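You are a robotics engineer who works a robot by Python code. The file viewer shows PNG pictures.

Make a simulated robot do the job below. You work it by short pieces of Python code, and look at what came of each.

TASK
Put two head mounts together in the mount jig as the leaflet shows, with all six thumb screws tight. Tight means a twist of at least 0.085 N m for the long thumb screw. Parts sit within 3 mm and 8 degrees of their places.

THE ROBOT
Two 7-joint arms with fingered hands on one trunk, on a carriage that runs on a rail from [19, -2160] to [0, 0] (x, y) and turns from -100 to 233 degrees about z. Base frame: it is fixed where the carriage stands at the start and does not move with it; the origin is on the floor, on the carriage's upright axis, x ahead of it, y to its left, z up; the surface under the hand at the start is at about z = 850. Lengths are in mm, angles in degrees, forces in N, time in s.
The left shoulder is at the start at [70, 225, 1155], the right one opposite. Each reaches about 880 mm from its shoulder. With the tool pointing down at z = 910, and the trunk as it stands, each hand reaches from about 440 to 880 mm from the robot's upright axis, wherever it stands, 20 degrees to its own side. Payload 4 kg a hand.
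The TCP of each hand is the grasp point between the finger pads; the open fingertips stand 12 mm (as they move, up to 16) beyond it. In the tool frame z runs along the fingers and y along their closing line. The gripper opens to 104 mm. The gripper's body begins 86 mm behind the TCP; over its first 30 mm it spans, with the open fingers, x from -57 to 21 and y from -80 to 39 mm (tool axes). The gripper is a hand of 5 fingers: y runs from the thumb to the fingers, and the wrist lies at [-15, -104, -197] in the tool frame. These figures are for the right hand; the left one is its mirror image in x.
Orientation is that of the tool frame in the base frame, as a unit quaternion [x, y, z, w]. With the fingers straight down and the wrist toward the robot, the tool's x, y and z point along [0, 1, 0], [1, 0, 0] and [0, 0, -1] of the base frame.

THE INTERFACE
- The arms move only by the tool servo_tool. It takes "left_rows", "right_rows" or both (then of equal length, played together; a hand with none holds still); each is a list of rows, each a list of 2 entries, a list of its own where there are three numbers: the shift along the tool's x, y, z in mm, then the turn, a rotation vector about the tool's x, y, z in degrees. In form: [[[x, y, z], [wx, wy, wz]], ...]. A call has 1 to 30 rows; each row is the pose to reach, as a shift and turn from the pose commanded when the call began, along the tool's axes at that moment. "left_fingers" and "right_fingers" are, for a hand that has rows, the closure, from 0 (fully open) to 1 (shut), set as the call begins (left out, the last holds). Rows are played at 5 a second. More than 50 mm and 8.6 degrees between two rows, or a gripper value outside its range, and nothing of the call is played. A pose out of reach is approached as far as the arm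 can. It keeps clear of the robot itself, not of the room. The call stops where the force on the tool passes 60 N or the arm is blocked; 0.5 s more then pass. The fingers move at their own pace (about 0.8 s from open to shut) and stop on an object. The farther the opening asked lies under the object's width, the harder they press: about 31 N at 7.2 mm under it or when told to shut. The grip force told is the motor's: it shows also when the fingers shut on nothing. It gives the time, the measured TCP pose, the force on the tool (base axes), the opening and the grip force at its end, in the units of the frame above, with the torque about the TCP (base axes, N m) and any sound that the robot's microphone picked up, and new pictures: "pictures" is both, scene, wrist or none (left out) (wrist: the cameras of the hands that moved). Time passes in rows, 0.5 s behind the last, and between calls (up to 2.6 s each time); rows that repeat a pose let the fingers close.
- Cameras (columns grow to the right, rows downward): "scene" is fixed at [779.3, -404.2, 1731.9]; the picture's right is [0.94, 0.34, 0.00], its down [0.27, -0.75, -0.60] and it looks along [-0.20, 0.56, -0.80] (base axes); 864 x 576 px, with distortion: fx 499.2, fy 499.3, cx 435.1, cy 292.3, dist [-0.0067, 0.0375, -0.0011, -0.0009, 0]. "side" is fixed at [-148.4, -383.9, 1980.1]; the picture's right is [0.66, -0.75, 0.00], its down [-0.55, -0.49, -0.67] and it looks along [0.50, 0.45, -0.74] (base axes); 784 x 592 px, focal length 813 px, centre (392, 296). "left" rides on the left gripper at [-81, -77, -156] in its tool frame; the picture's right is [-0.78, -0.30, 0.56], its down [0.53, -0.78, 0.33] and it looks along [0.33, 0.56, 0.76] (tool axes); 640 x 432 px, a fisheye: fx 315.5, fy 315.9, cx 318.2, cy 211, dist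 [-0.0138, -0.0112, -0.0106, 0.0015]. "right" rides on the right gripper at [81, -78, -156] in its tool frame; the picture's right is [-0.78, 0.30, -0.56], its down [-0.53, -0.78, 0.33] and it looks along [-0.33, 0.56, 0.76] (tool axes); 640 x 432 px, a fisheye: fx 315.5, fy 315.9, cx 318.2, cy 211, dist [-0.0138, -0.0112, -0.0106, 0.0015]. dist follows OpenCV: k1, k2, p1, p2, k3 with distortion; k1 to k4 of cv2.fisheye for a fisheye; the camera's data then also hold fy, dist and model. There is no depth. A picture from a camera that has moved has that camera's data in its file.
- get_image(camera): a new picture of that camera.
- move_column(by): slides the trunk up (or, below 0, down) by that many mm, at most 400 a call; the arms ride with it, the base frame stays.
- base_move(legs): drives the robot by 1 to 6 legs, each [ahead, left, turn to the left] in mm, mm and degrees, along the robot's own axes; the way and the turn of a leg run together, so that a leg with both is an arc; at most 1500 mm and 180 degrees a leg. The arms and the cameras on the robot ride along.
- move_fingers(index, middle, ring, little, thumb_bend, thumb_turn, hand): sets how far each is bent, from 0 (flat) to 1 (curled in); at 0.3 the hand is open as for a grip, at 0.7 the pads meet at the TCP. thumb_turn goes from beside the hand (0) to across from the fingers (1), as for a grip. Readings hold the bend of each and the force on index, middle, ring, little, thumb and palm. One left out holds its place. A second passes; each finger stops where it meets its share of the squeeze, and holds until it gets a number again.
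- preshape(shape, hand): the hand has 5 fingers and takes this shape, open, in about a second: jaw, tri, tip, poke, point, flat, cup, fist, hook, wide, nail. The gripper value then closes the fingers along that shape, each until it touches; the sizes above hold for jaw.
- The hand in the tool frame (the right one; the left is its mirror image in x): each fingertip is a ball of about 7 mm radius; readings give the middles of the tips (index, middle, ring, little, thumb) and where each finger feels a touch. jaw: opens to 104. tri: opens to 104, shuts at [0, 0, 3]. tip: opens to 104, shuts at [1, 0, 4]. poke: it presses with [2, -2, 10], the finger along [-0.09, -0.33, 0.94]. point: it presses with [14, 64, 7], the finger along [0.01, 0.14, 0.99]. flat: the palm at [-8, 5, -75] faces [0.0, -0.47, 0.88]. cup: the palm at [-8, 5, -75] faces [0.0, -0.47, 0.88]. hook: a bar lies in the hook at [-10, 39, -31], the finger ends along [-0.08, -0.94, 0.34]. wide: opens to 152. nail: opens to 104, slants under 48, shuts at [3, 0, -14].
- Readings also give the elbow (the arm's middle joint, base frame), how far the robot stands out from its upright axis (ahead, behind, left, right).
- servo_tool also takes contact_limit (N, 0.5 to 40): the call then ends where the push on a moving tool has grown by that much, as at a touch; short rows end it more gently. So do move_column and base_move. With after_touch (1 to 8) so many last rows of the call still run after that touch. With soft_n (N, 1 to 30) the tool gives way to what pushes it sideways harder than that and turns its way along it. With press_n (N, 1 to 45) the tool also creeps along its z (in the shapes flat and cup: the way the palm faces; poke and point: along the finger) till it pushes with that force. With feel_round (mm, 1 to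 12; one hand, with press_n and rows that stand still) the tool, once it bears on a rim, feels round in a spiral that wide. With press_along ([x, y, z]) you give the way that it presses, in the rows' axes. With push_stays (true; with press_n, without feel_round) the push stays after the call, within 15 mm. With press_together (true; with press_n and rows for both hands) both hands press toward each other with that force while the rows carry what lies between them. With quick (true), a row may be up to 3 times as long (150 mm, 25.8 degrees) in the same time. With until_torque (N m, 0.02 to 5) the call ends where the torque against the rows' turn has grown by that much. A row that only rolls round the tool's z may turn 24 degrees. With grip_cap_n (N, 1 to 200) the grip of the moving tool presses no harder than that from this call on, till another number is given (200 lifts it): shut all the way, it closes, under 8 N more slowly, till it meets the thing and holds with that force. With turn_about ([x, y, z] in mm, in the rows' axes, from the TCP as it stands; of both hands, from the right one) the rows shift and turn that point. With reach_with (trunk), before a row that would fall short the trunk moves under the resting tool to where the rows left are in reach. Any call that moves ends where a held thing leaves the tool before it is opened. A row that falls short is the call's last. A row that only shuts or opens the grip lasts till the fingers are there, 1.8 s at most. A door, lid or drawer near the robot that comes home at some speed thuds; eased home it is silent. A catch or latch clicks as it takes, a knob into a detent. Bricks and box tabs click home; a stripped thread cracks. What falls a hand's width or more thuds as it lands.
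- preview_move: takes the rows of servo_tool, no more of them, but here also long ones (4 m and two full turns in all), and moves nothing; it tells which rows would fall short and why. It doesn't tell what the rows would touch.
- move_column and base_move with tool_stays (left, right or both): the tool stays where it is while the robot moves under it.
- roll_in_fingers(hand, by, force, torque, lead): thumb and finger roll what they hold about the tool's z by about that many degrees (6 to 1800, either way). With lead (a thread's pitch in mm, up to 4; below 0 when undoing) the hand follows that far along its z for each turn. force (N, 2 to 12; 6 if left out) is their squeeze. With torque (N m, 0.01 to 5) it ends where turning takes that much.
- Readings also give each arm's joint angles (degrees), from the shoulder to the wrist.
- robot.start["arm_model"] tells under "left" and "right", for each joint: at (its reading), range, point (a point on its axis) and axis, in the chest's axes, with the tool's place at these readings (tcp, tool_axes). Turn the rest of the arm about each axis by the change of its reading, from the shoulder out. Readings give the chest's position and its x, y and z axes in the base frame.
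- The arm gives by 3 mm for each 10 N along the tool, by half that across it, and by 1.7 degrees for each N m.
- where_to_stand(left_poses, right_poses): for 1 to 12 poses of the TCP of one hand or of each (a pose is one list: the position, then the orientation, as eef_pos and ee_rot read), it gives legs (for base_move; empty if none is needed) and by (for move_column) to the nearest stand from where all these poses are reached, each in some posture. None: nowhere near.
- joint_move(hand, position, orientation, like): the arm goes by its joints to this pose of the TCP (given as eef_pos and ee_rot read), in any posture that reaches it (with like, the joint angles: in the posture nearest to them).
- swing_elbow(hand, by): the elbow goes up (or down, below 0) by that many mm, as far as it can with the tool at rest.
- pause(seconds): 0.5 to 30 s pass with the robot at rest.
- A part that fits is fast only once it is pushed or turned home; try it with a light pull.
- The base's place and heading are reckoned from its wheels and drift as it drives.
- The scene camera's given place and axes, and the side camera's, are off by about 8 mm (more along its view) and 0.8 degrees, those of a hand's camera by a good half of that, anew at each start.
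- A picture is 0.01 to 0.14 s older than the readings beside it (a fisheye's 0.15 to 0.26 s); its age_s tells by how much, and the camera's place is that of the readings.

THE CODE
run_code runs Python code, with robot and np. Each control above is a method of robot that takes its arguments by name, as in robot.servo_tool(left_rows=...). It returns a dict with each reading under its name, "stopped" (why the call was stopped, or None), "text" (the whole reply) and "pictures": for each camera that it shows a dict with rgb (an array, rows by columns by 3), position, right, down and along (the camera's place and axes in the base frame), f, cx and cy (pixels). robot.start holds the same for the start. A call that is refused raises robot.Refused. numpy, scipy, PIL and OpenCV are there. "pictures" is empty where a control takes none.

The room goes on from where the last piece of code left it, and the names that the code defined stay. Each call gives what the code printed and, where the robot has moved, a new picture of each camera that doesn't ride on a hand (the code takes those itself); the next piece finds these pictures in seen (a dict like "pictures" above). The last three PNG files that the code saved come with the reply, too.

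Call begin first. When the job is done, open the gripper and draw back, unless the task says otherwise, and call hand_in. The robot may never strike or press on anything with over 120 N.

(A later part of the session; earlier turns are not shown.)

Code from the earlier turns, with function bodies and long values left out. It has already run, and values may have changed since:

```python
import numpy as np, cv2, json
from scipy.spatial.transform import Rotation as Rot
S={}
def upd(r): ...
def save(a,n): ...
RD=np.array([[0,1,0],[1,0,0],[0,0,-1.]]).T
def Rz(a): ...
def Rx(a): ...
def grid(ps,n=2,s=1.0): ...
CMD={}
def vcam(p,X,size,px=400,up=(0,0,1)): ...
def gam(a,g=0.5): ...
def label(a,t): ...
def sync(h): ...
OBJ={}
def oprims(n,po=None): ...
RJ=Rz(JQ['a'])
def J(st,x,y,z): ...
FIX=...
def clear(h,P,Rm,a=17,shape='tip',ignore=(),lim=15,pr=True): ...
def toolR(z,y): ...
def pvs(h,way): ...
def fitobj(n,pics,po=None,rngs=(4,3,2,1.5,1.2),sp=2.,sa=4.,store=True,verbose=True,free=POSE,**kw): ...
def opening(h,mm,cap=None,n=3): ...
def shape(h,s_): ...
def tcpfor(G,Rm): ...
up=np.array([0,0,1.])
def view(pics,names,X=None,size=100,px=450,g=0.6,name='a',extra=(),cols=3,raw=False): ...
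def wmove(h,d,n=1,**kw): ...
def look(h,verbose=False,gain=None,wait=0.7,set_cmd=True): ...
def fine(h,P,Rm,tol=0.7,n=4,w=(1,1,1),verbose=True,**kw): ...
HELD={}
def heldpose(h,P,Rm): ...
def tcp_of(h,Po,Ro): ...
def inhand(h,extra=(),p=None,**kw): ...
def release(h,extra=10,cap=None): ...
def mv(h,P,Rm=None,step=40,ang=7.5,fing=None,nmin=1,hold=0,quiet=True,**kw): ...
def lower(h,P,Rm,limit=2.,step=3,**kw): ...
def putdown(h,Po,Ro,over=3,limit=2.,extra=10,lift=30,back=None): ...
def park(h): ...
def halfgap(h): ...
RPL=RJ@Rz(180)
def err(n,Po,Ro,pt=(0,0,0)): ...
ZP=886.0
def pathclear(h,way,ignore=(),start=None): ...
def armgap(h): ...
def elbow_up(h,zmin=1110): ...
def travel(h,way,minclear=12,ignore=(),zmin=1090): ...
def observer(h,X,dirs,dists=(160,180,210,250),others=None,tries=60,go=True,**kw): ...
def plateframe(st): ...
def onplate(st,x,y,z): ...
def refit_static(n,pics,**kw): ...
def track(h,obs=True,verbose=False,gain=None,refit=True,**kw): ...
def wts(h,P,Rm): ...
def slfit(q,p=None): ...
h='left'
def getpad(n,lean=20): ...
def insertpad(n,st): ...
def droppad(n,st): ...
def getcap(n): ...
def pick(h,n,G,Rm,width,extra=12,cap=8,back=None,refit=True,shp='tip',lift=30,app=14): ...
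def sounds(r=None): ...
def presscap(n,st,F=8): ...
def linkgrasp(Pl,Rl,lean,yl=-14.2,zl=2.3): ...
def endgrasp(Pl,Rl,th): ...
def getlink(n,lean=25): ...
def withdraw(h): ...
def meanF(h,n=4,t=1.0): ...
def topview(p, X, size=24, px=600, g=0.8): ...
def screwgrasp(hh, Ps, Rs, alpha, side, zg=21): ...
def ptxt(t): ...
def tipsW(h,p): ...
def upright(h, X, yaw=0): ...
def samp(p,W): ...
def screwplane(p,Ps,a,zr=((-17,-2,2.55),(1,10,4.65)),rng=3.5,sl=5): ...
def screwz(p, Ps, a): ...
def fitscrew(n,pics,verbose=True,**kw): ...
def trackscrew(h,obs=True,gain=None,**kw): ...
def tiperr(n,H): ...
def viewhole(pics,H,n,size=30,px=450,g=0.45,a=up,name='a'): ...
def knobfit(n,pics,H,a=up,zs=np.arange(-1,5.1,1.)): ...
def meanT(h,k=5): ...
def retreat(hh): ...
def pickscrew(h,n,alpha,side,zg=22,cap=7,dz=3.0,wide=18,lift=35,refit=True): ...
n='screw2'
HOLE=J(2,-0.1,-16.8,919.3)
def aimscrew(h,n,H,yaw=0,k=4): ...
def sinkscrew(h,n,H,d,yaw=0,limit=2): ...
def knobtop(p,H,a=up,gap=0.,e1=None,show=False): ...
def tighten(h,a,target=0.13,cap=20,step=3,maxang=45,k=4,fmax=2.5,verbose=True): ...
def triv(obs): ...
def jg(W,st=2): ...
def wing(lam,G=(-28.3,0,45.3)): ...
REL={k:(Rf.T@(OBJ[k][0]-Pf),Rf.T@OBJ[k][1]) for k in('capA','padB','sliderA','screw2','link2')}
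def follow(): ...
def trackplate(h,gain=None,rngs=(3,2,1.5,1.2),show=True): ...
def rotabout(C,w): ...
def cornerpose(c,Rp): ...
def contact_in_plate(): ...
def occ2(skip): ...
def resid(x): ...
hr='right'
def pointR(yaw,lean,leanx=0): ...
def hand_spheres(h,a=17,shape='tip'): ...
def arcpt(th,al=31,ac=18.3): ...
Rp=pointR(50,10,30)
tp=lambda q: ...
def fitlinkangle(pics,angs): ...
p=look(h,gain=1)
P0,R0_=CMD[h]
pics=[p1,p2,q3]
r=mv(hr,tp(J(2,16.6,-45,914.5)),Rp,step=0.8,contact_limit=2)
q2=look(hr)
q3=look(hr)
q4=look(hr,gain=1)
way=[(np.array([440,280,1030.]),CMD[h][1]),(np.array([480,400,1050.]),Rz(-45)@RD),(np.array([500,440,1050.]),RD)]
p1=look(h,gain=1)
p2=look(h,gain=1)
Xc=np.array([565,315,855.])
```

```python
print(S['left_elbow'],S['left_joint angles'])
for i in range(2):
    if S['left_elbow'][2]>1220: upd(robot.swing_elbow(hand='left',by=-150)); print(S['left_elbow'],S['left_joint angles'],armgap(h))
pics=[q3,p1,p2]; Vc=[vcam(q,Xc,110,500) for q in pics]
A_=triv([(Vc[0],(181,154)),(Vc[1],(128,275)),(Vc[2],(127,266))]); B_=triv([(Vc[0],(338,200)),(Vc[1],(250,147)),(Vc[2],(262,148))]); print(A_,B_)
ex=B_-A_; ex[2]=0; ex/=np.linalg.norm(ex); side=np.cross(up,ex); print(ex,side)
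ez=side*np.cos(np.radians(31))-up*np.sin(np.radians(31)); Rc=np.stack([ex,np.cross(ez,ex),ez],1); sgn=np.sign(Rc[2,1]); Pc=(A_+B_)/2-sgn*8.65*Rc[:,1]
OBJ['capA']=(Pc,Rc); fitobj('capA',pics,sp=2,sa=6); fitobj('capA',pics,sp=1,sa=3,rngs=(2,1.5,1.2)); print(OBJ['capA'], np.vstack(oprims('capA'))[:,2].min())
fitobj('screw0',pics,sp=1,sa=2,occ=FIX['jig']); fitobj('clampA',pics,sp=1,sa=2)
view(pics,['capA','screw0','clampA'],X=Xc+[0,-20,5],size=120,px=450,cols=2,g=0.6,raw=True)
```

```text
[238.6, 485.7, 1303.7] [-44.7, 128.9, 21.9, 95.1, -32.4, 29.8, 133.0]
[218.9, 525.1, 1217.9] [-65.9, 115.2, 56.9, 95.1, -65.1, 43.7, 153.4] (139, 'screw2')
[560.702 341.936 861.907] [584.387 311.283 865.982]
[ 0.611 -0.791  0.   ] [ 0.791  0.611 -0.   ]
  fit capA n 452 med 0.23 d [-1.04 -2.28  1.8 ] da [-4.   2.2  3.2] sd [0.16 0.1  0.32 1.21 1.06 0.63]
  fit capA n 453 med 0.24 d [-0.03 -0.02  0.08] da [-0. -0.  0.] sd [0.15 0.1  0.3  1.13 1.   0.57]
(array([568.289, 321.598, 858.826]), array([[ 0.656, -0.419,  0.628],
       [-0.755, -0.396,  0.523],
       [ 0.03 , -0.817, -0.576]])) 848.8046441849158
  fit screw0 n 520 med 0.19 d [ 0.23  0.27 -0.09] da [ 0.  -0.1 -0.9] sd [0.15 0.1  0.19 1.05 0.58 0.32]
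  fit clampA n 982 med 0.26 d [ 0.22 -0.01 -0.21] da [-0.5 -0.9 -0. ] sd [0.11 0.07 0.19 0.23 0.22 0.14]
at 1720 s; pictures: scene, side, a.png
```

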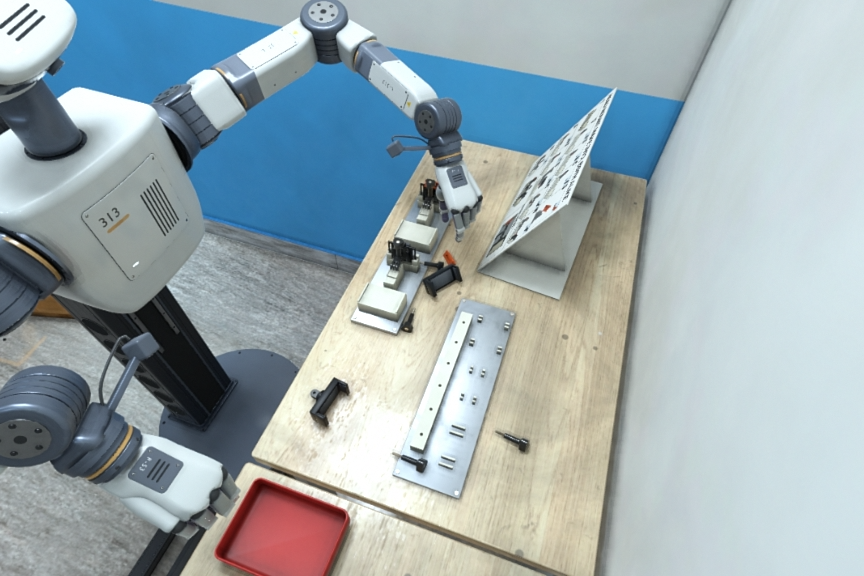

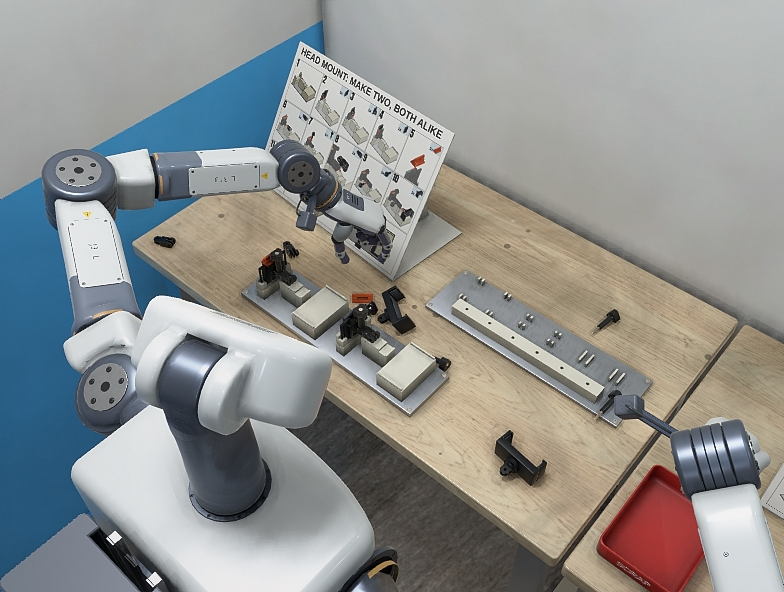

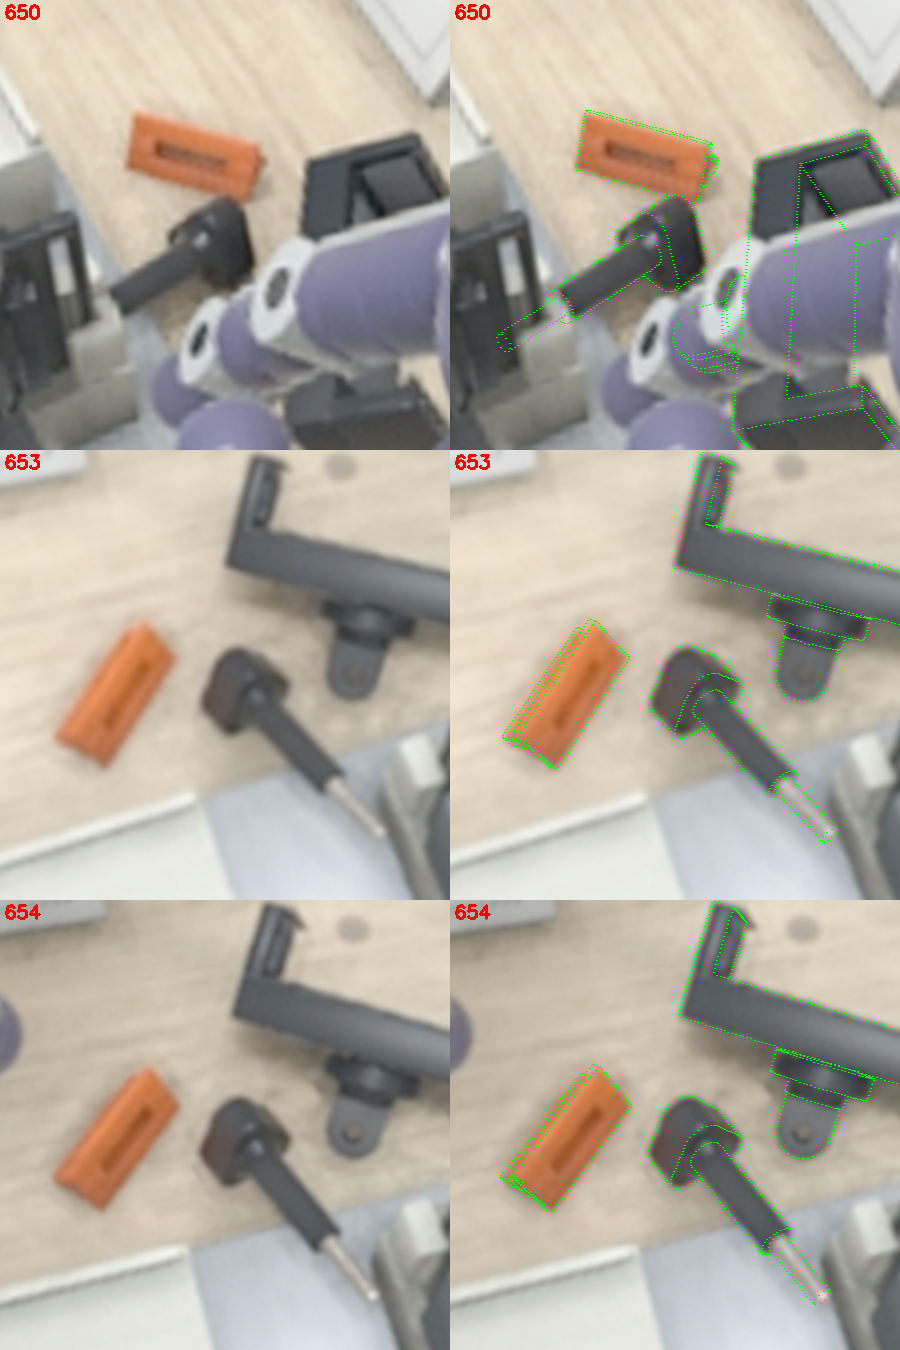

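```python
way=[(CMD[h][0]+[-30,20,110],CMD[h][1]),(np.array([450,450,1150.]),Rz(-30)@RD)]; print(pvs(h,way))
for w in way: mv(h,*w)
print(S['left_joint angles'],S['left_elbow'])
Pq,Rq=np.array([450,480,1150.]),RD
try:
    r=upd(robot.joint_move(hand='left',position=Pq.tolist(),orientation=Rot.from_matrix(Rq).as_quat().tolist(),like=[90,88,-90,116,70,-60,30])); print(r['stopped'],S['left_joint angles'],S['left_elbow'],S['left_eef_pos'])
except robot.Refused as e: print('refused',e)
sync(h)
```

```text
ok
[-14.1, 92.7, 44.2, 100.9, -71.7, 83.0, 166.4] [89.9, 565.8, 1191.6]
None [79.9, 90.1, -46.1, 106.2, 89.2, -86.9, 15.9] [85.4, 564.7, 1174.2] [451.2, 480.2, 1149.7]
at 1729 s; pictures: scene, side
```

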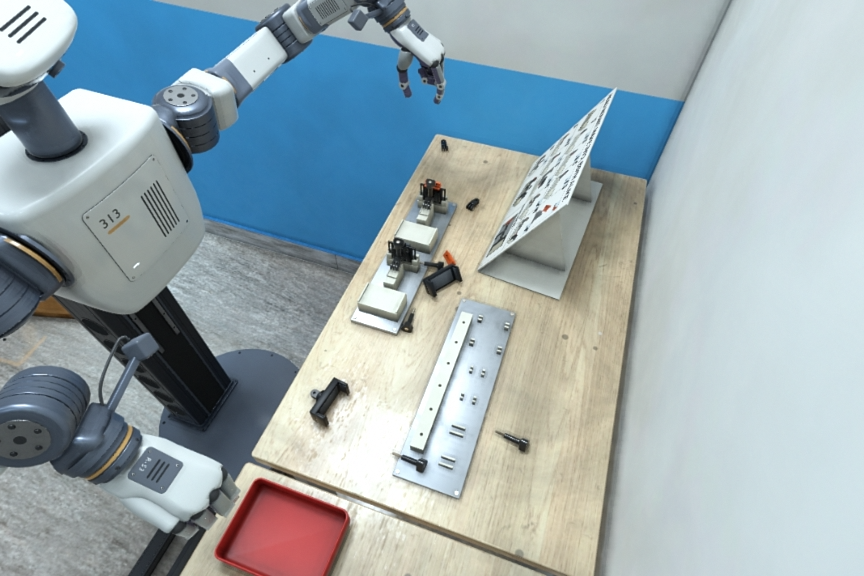

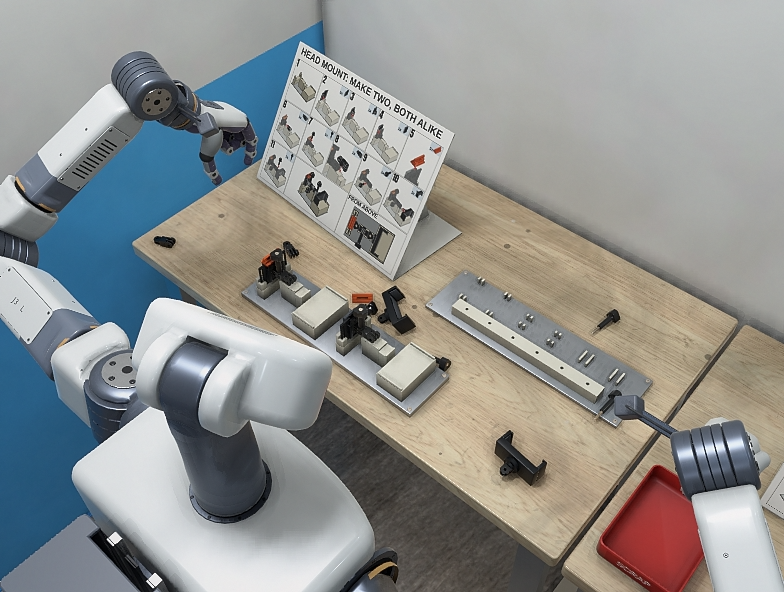

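```python
mv(h,[450,540,1090],RD); hr='right'; opening(hr,92); print(S[hr+'_fingertips'],S[hr+'_opening'],S[hr+'_bend'])
def clampgrasp(Pc,Rc,lean,sg=1,yl=-27.5,zl=5.0):
    Rm=Rc@Rx(lean)@(RD if sg>0 else Rz(180)@RD); return Pc+Rc@[0,yl,zl],Rm
Pc,Rc=OBJ['clampA']; print(Rc)
for lean in(0,10,16,25,31):
    G,Rm=clampgrasp(Pc,Rc,lean); Pg=tcpfor(G,Rm); print(lean,np.round(Rm[:,2],2),np.round(G),ptxt(pvs(hr,[(np.array([520,0,1080.]),Rz(30)@RD),(Pg+100*up,Rm),(Pg,Rm)])),clear(hr,Pg,Rm,53,ignore=['clampA'],lim=20,pr=False))
Po=np.array([550,20,850+17.9]); Ro=np.eye(3)
for lean in(10,16): G,Rm=clampgrasp(Po,Ro,lean); print(clear(hr,tcpfor(G,Rm),Rm,53,lim=30,pr=False))
```

```text
[[0.2, 53.2, 3.5], [-9.2, -4.2, -46.7], [-25.4, -6.9, -55.9], [-35.8, -8.0, -62.2], [0.8, -54.1, 3.1]] 93.0 [0.34, 0.93, 0.95, 0.96, 0.35, 0.98]
[[ 0.555 -0.726 -0.406]
 [ 0.832  0.485  0.269]
 [ 0.002 -0.487  0.873]]
0 [ 0.41 -0.27 -0.87] [574. 249. 874.] ok [(-12.0, 'screw2', 'thumb'), (-0.1, 'link2', 'thumb'), (5.3, 'jig', 'thumb'), (7.2, 'sliderA', 'thumb'), (7.5, 'plateA', 'thumb'), (10.7, 'padB', 'thumb'), (11.1, 'capA', 'index'), (16.7, 'table', 'indextip'), (18.7, 'screw0', 'index')]
10 [ 0.27 -0.18 -0.94] [574. 249. 874.] ok [(4.4, 'screw2', 'thumb'), (6.5, 'link2', 'thumb'), (6.6, 'jig', 'thumbtip'), (12.2, 'capA', 'index'), (14.9, 'sliderA', 'thumb'), (16.7, 'table', 'indextip'), (16.8, 'plateA', 'thumb'), (20.0, 'padB', 'thumb')]
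16 [ 0.19 -0.12 -0.97] [574. 249. 874.] ok [(6.6, 'jig', 'thumbtip'), (12.3, 'link2', 'thumb'), (12.8, 'capA', 'index'), (14.8, 'screw2', 'thumb'), (16.7, 'table', 'indextip')]
25 [ 0.06 -0.04 -1.  ] [574. 249. 874.] ok [(6.7, 'jig', 'thumbtip'), (14.4, 'capA', 'index'), (16.7, 'table', 'indextip')]
31 [-0.03  0.02 -1.  ] [574. 249. 874.] ok [(6.7, 'jig', 'thumbtip'), (15.7, 'capA', 'index'), (16.7, 'table', 'indextip')]
[(15.1, 'table', 'indextip'), (18.9, 'rack', 'index'), (30.0, 'clampB', 'thumb')]
[(15.1, 'table', 'indextip'), (18.7, 'rack', 'index'), (26.2, 'clampB', 'thumb')]
at 1732 s; pictures: scene, side
```

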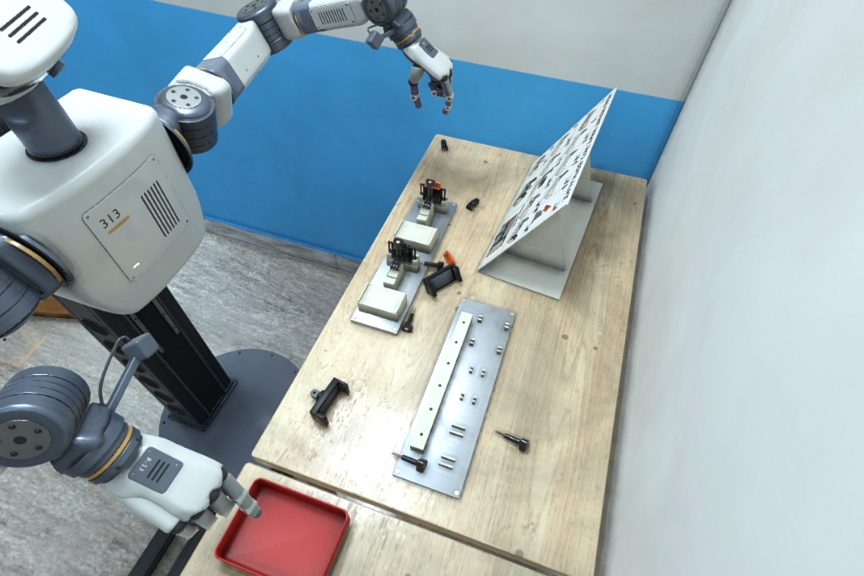

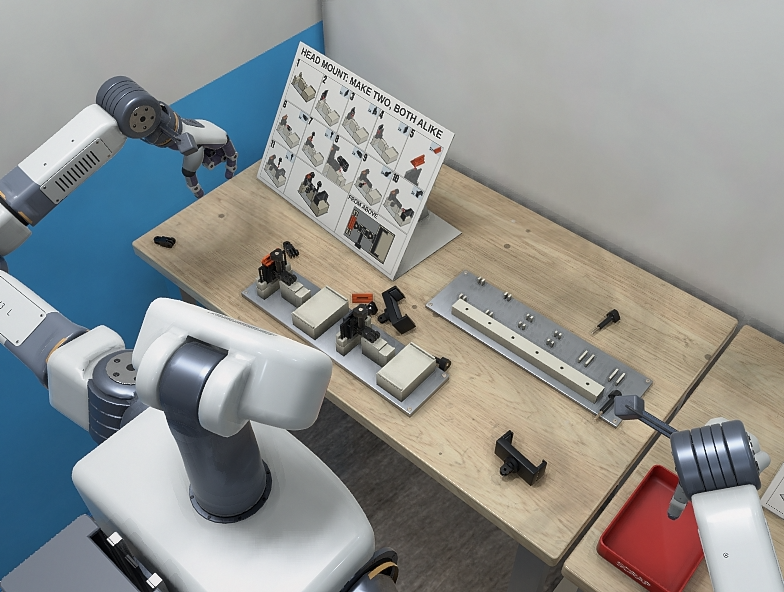

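```python
G,Rm=clampgrasp(*OBJ['clampA'],25); Pg=tcpfor(G,Rm); opening(hr,90)
travel(hr,[(np.array([520,0,1080.]),Rz(30)@RD),(Pg+130*up,Rm),(Pg+60*up,Rm)],zmin=1070)
p=pick(hr,'clampA',G,Rm,78,extra=11,cap=9,back=up,app=22,lift=40); view([p],['clampA'],size=130,px=500,cols=2,g=0.6,raw=True); print(sounds(),HELD)
```

```text
at [574. 249. 938.] elbow [399.2, -136.6, 1155.6] clear (30.9, 'jig', 'thumbtip') arm (116, 'screw2')
  clear [(7.2, 'jig', 'thumbtip')]
  fine 3 e [-0.23 -1.37  0.92] ea [-0.27 -0.2   0.05] nm 324
  fit clampA n 799 med 0.24 d [-0.05  0.09  0.  ] da [ 0.   0.  -0.4] sd [0.04 0.05 0.08]
  at grasp e [-0.2   0.68 -0.5 ]
  grip open 75.5 force 8.8 ff [8.2, 0.1, 0.0, 0.0, 8.5, 0.0] F [-0.9, 1.0, 0.3] tips [-0.1 43.1  3.9] [ -0.6 -44.6   2.7] None
  fit clampA n 270 med 0.29 d [-1.08  0.46  0.77] da [ 0.5  0.6 -0.9] sd [0.34 0.1  0.51 0.36 0.27 0.2 ]
  open 73.6 [8.2, 0.0, 0.1, 0.1, 8.2, 0.1]
[] {'right': ('clampA', array([23.579, -0.33 , 18.197]), array([[-0.018,  0.912,  0.41 ],
       [ 1.   ,  0.016,  0.009],
       [ 0.002,  0.41 , -0.912]]))}
at 1752 s; pictures: scene, side, a.png
```

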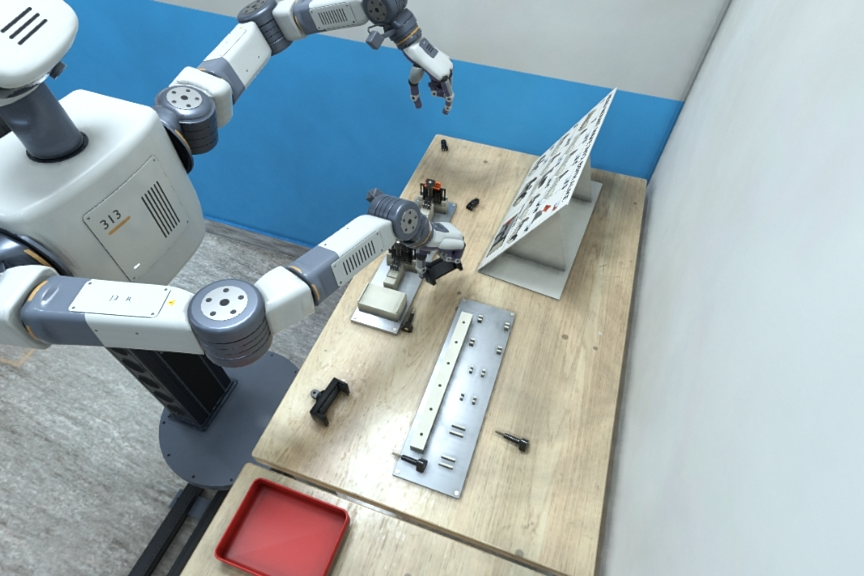

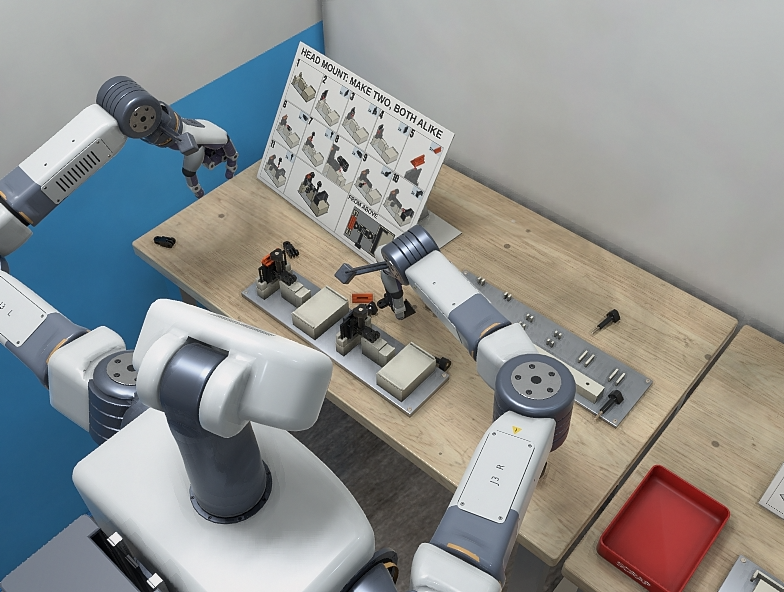

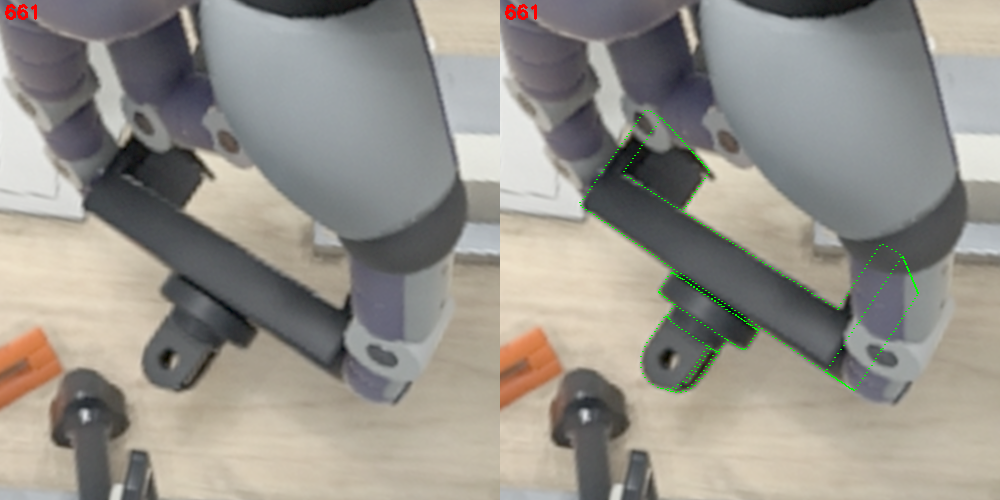

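```python
Po=np.array([555,25,850+17.9]); Ro=RJ.copy(); P2,R2=tcp_of(hr,Po,Ro); print(clear(hr,P2,R2,53,ignore=['clampA'],lim=30))
travel(hr,[(CMD[hr][0]+[10,-10,50],CMD[hr][1]),(P2+110*up,R2),(P2+45*up,R2)],zmin=1070)
p=putdown(hr,Po,Ro,extra=12,lift=40); print(err('clampA',Po,Ro),sounds()); view([p],['clampA'],size=130,px=500,cols=2,g=0.6,raw=True)
wmove(hr,[0,0,100]); park(hr); opening(hr,18)
```

```text
clear [(14.1, 'table', 'thumbtip'), (14.6, 'rack', 'index'), (22.3, 'clampB', 'thumb')]
[(14.1, 'table', 'thumbtip'), (14.6, 'rack', 'index'), (22.3, 'clampB', 'thumb')]
  at [556.  -4. 920.] elbow [352.5, -407.7, 1103.1] clear (36.2, 'rack', 'index') arm (150, 'tray')
  fine 2 e [ 0.7   1.02 -0.3 ] ea [-0.01  0.13 -0.3 ] nm 312
  [resync] err 5.4 mm 0.2 deg pos [557.5  -3.9 877. ] F [0.9, -0.3, 0.4] T [0.04, -0.04, 0.03] stopped in row 4 (right hand): the force on the tool changed by as much as was asked; the commanded 
  lower: left [0.14 0.08 4.76] F [0.1, 0.0, 0.8]
  fit clampA n 375 med 0.26 d [ 0.46 -0.69  0.42] da [-0.9 -0.7  0.5] sd [0.25 0.07 0.55 0.28 0.46 0.11]
(array([ 0.308, -0.62 ,  1.831]), array([-0.939, -0.507,  0.662])) []
at 1772 s; pictures: scene, side, a.png
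```

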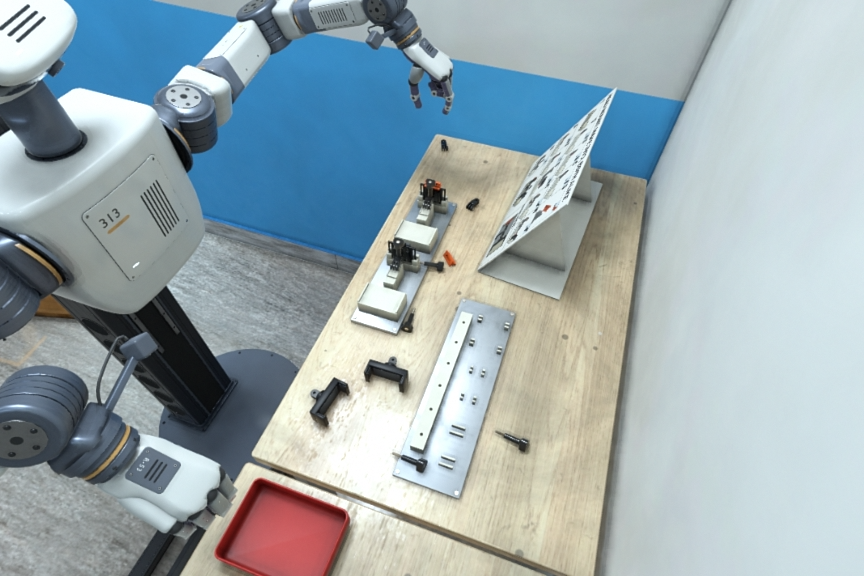

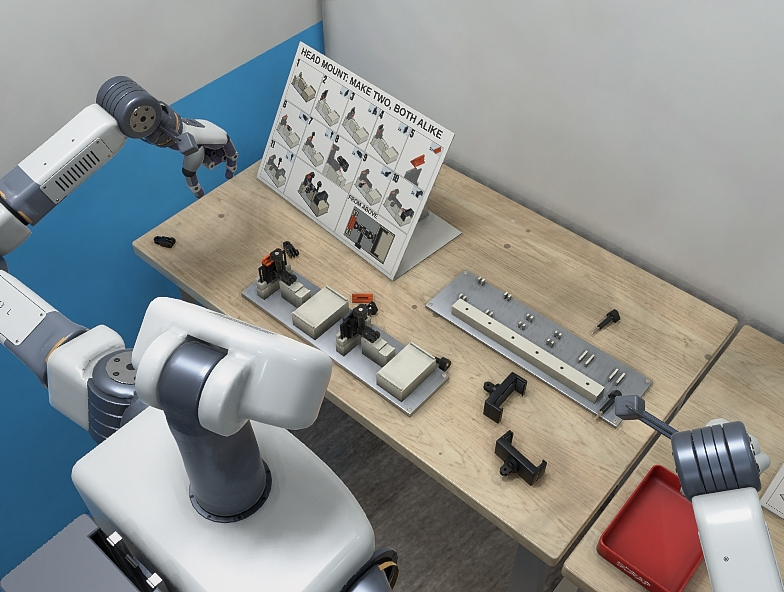

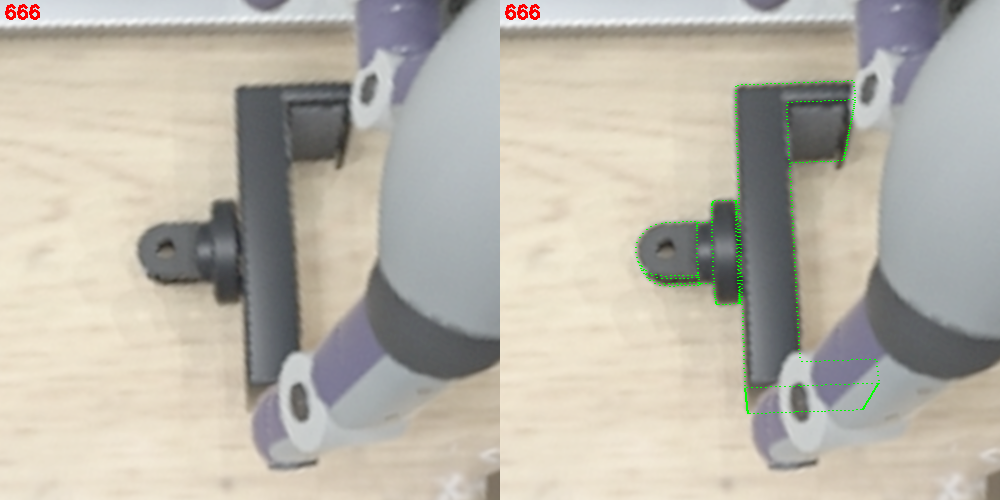

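```python
Pc,Rc=OBJ['capA']; ex=Rc[:,0]*[1,1,0]; ex/=np.linalg.norm(ex); sd=np.cross(up,ex)
ez=sd*np.cos(np.radians(32))-up*np.sin(np.radians(32)); Rc=np.stack([ex,np.cross(ez,ex),ez],1); OBJ['capA']=(Pc,Rc); Pc=Pc+[0,0,850-np.vstack(oprims('capA'))[:,2].min()]; OBJ['capA']=(Pc,Rc); print(Pc,Rc)
opening(h,46)
def capside(th,zc=9.3):
    Pc,Rc=OBJ['capA']; ex=Rc[:,0]; sd=np.cross(up,ex); sd/=np.linalg.norm(sd); G=Pc+Rc@[0,-1.0,4.0]; G[2]=850+zc
    return G,toolR(-(up*np.cos(np.radians(th))+sd*np.sin(np.radians(th))),ex)
for th in(20,28,35):
    G,Rm=capside(th); Pg=tcpfor(G,Rm); print(th,Rc.T@(G-Pc),ptxt(pvs(h,[(Pg+120*up,Rm),(Pg,Rm)])),clear(h,Pg,Rm,30.5,ignore=['capA'],lim=25,pr=False))
for X_,yaw in[((440,640),0),((460,650),-20),((585,230),0),((585,230),-30),((580,400),-30)]:
    Rm=Rz(yaw)@Rx(50)@RD; Pg=tcpfor([X_[0],X_[1],860],Rm); print(X_,yaw,ptxt(pvs(h,[(Pg+120*up,Rm),(Pg,Rm)])),clear(h,Pg,Rm,31,ignore=['capA'],lim=25,pr=False))
```

```text
[568.289 321.598 858.899] [[ 0.656 -0.4    0.64 ]
 [-0.755 -0.348  0.556]
 [ 0.    -0.848 -0.53 ]]
20 [-0.    -2.418  3.114] ok [(1.5, 'table', 'indextip'), (9.3, 'jig', 'thumb'), (19.6, 'screw0', 'indextip'), (23.8, 'plateB', 'wrist')]
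28 [-0.    -2.418  3.114] ok [(1.6, 'table', 'indextip'), (11.8, 'jig', 'thumb'), (19.5, 'screw0', 'indextip'), (20.6, 'leaflet', 'little')]
35 [-0.    -2.418  3.114] ok [(1.6, 'table', 'indextip'), (11.4, 'leaflet', 'little'), (13.3, 'jig', 'thumb'), (19.5, 'screw0', 'indextip')]
(440, 640) 0 ok [(2.4, 'table', 'indextip')]
(460, 650) -20 ok [(2.4, 'table', 'indextip')]
(585, 230) 0 ok [(-11.3, 'jig', 'thumb'), (0.8, 'rack', 'index'), (2.4, 'table', 'indextip'), (17.4, 'clampA', 'cam'), (21.8, 'link2', 'thumb'), (22.0, 'screw1', 'thumb')]
(585, 230) -30 ok [(-10.0, 'link2', 'thumb'), (-8.8, 'jig', 'thumb'), (2.4, 'table', 'indextip'), (11.0, 'rack', 'index'), (15.2, 'plateA', 'thumb'), (16.9, 'screw2', 'wrist'), (17.8, 'sliderA', 'thumb'), (22.5, 'screw0', 'thumb'), (22.8, 'padB', 'thumb')]
(580, 400) -30 ok [(-8.5, 'jig', 'thumb'), (2.4, 'table', 'indextip'), (8.3, 'plateA', 'cam'), (13.6, 'link0', 'thumb'), (17.9, 'padB', 'wrist')]
at 1773 s; pictures: scene, side
```

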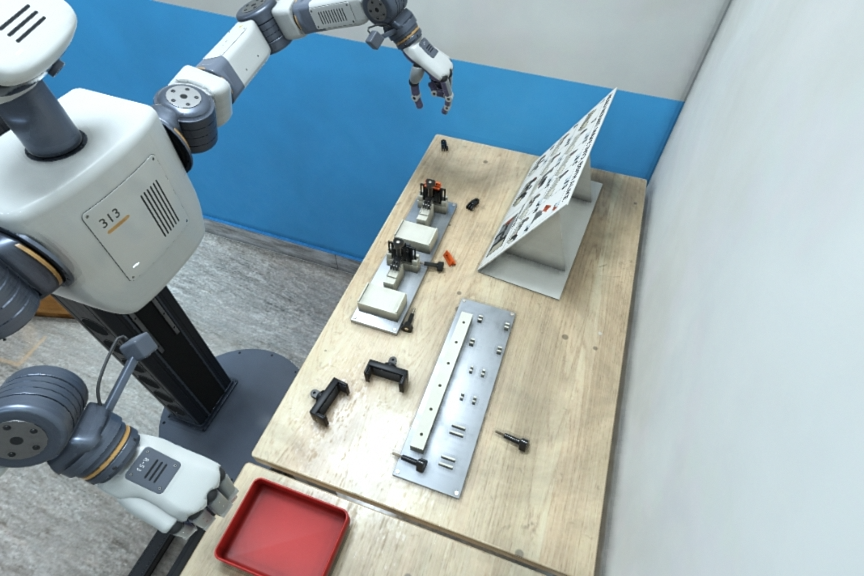

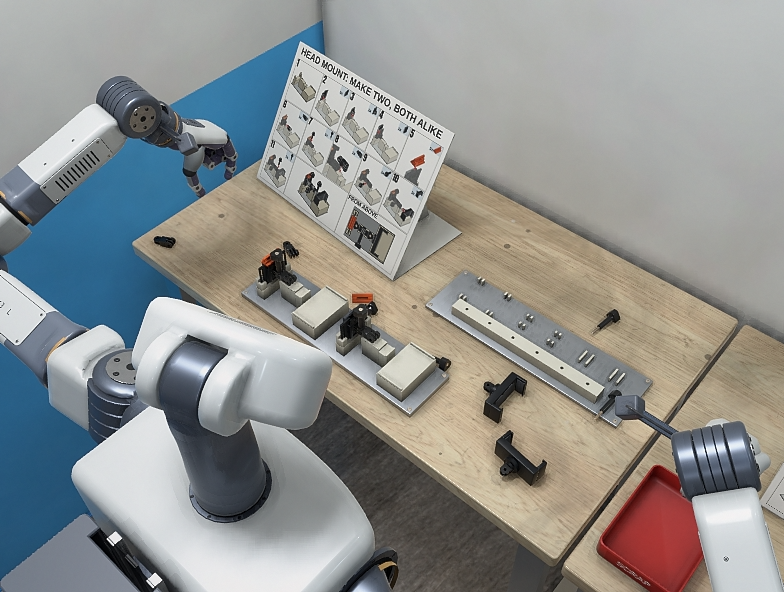

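```python
G,Rm=capside(30,9.6); Pg=tcpfor(G,Rm)
travel(h,[(np.array([520,400,1060.]),Rz(-45)@RD),(Pg+[-10,0,140],Rm),(Pg+60*up,Rm)])
p=pick(h,'capA',G,Rm,37.4,extra=9,cap=7,back=up,app=20,lift=35); print(S[h+'_touch'],sounds()); view([p],['capA'],size=70,px=500,cols=2,g=0.7,raw=True)
```

```text
at [573. 325. 923.] elbow [267.0, 495.8, 1110.0] clear (18.7, 'jig', 'thumbtip') arm (65, 'screw3')
  clear [(1.9, 'table', 'indextip')]
  fine 2 e [-0.27  0.57  0.16] ea [ 0.09 -0.12 -0.01] nm 228
  fit capA n 217 med 0.17 d [-0.46 -0.13  0.  ] da [0.  0.  0.7] sd [0.11 0.11 0.39]
  at grasp e [0.43 0.23 0.06]
  grip open 34.4 force 6.5 ff [5.7, 0.0, 0.1, 0.0, 5.8, 0.0] F [-0.1, 0.2, 0.0] tips [ 0.2 24.2  4.7] [ -0.5 -23.9   2.7] None
  fit capA n 95 med 0.05 d [-0.28 -0.6  -0.07] da [0.6 0.2 1.6] sd [0.4  0.46 0.85 2.15 2.04 0.49]
  open 34.4 [5.7, 0.0, 0.0, 0.0, 5.7, 0.1]
[[0.0, 19.4, 4.0], None, None, None, [-1.0, -18.3, 3.6]] []
at 1791 s; pictures: scene, side, a.png
```

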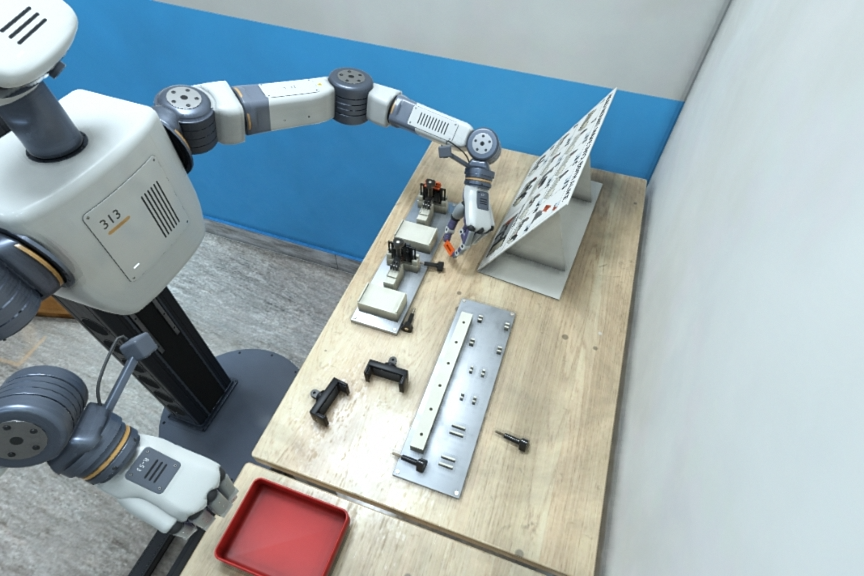

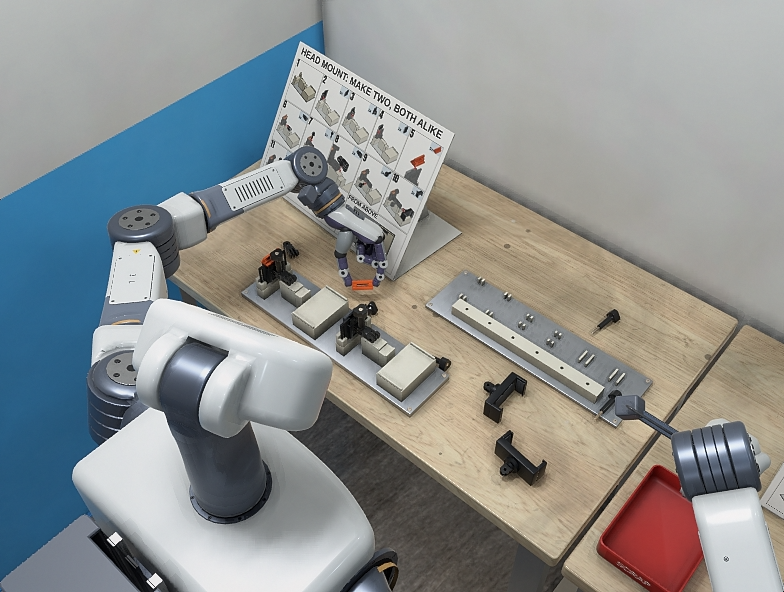

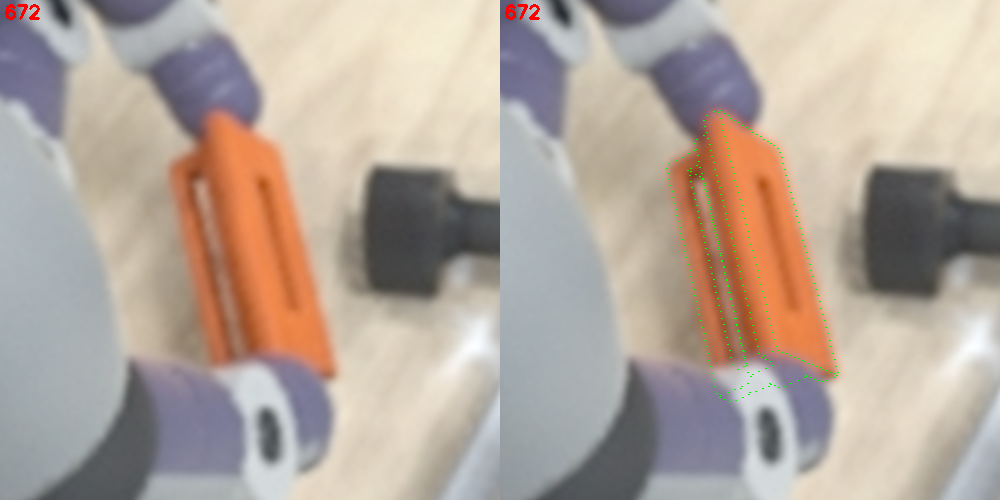

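```python
Rm=Rx(54)@RD; Pg=tcpfor([450,640,860],Rm); Po,Ro=heldpose(h,Pg,Rm); print(np.degrees(np.arccos(Ro[2,2])),np.vstack(oprims('capA',(Po,Ro)))[:,2].min(),clear(h,Pg,Rm,31,ignore=['capA'],lim=25))
travel(h,[(CMD[h][0]+[-10,0,130],CMD[h][1]),(np.array([480,560,1050.]),Rz(-20)@RD),(Pg+130*up,Rx(40)@RD),(Pg+40*up,Rm)],ignore=['capA'])
p=look(h,gain=1); inhand(h,p=p,sp=1,sa=3); fine(h,Pg+8*up,Rm,tol=1,n=2,step=10); p=lower(h,Pg-4*up,Rm,2,step=1.2); OBJ['capA']=heldpose(h,p['Pt'],p['Rt']); print(np.vstack(oprims('capA'))[:,2].min(),np.degrees(np.arccos(OBJ['capA'][1][2,2])))
view([p],['capA'],size=70,px=500,cols=2,g=0.7,raw=True)
```

```text
clear [(2.4, 'table', 'indextip'), (17.3, 'jig', 'wrist'), (24.3, 'plateB', 'wrist')]
37.45188326585845 848.9000531857893 [(2.4, 'table', 'indextip'), (17.3, 'jig', 'wrist'), (24.3, 'plateB', 'wrist')]
  at [450. 637. 902.] elbow [66.8, 564.9, 1162.0] clear (24.7, 'plateB', 'wrist') arm (46, 'plateB')
  fit capA n 95 med 0.07 d [-0.19 -0.09 -0.22] da [-1.2  0.5  1.1] sd [0.52 0.84 0.18 1.93 0.59 2.03]
  fine 2 e [-0.79 -0.1   0.  ] ea [-0.08 -0.1   0.05] nm 104
  [resync] err 2.5 mm 0.1 deg pos [448.2 636.8 859.8] F [0.6, 0.1, 1.3] T [0.01, 0.01, 0.02] stopped in row 11 (left hand): the force on the tool changed by as much as was asked; the commanded 
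  lower: left [-1.46 -0.42  1.59] F [-0.2, 0.0, 1.1]
846.3340079495031 38.66509575547884
at 1804 s; pictures: scene, side, a.png
```

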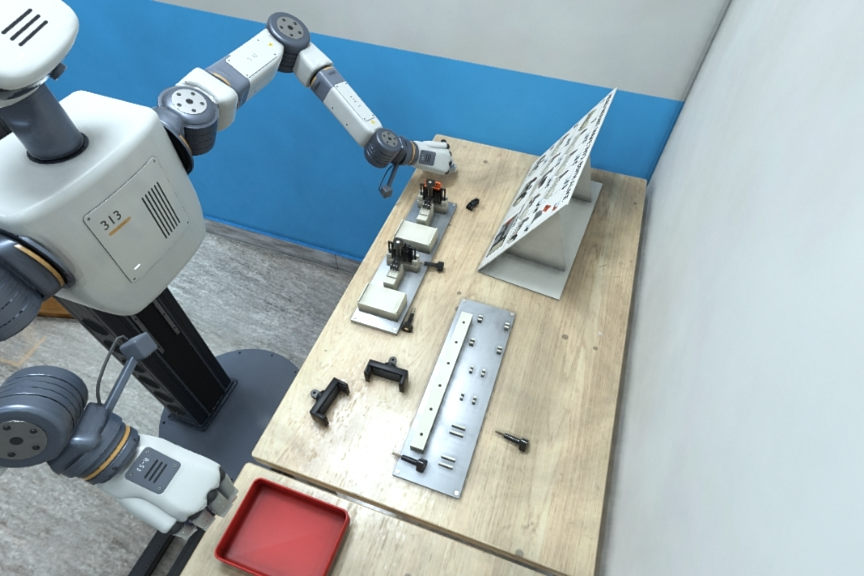

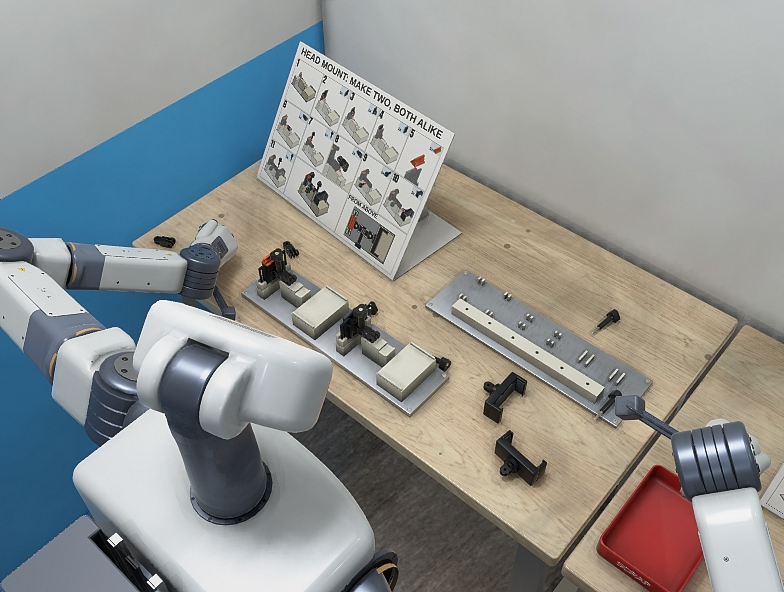

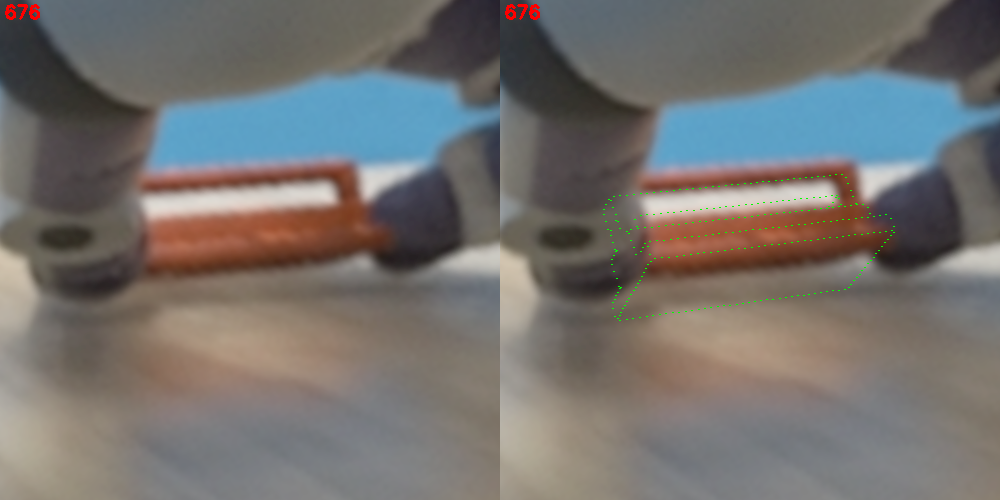

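```python
wmove(h,[0,0,0.7]); release(h,9); print(sounds()); wmove(h,[0,0,35],4); p1=look(h,gain=1); mv(h,[450,645,930],RD); p2=look(h,gain=1)
Pc=OBJ['capA'][0].copy(); Pc[2]=850; Pc[1]+=2; OBJ['capA']=(Pc,np.eye(3)); fitobj('capA',[p1,p2],free=['x','y','rz'],sp=3,sa=5,rngs=(5,4,3,2,1.5,1.2)); view([p1,p2],['capA'],size=70,px=450,cols=2,g=0.7,raw=True)
```

```text
[]
  fit capA n 278 med 0.31 d [ 0.91  0.46 -0.  ] da [ 0.   0.  -0.5] sd [0.1  0.09 0.4 ]
at 1812 s; pictures: scene, side, a.png
```

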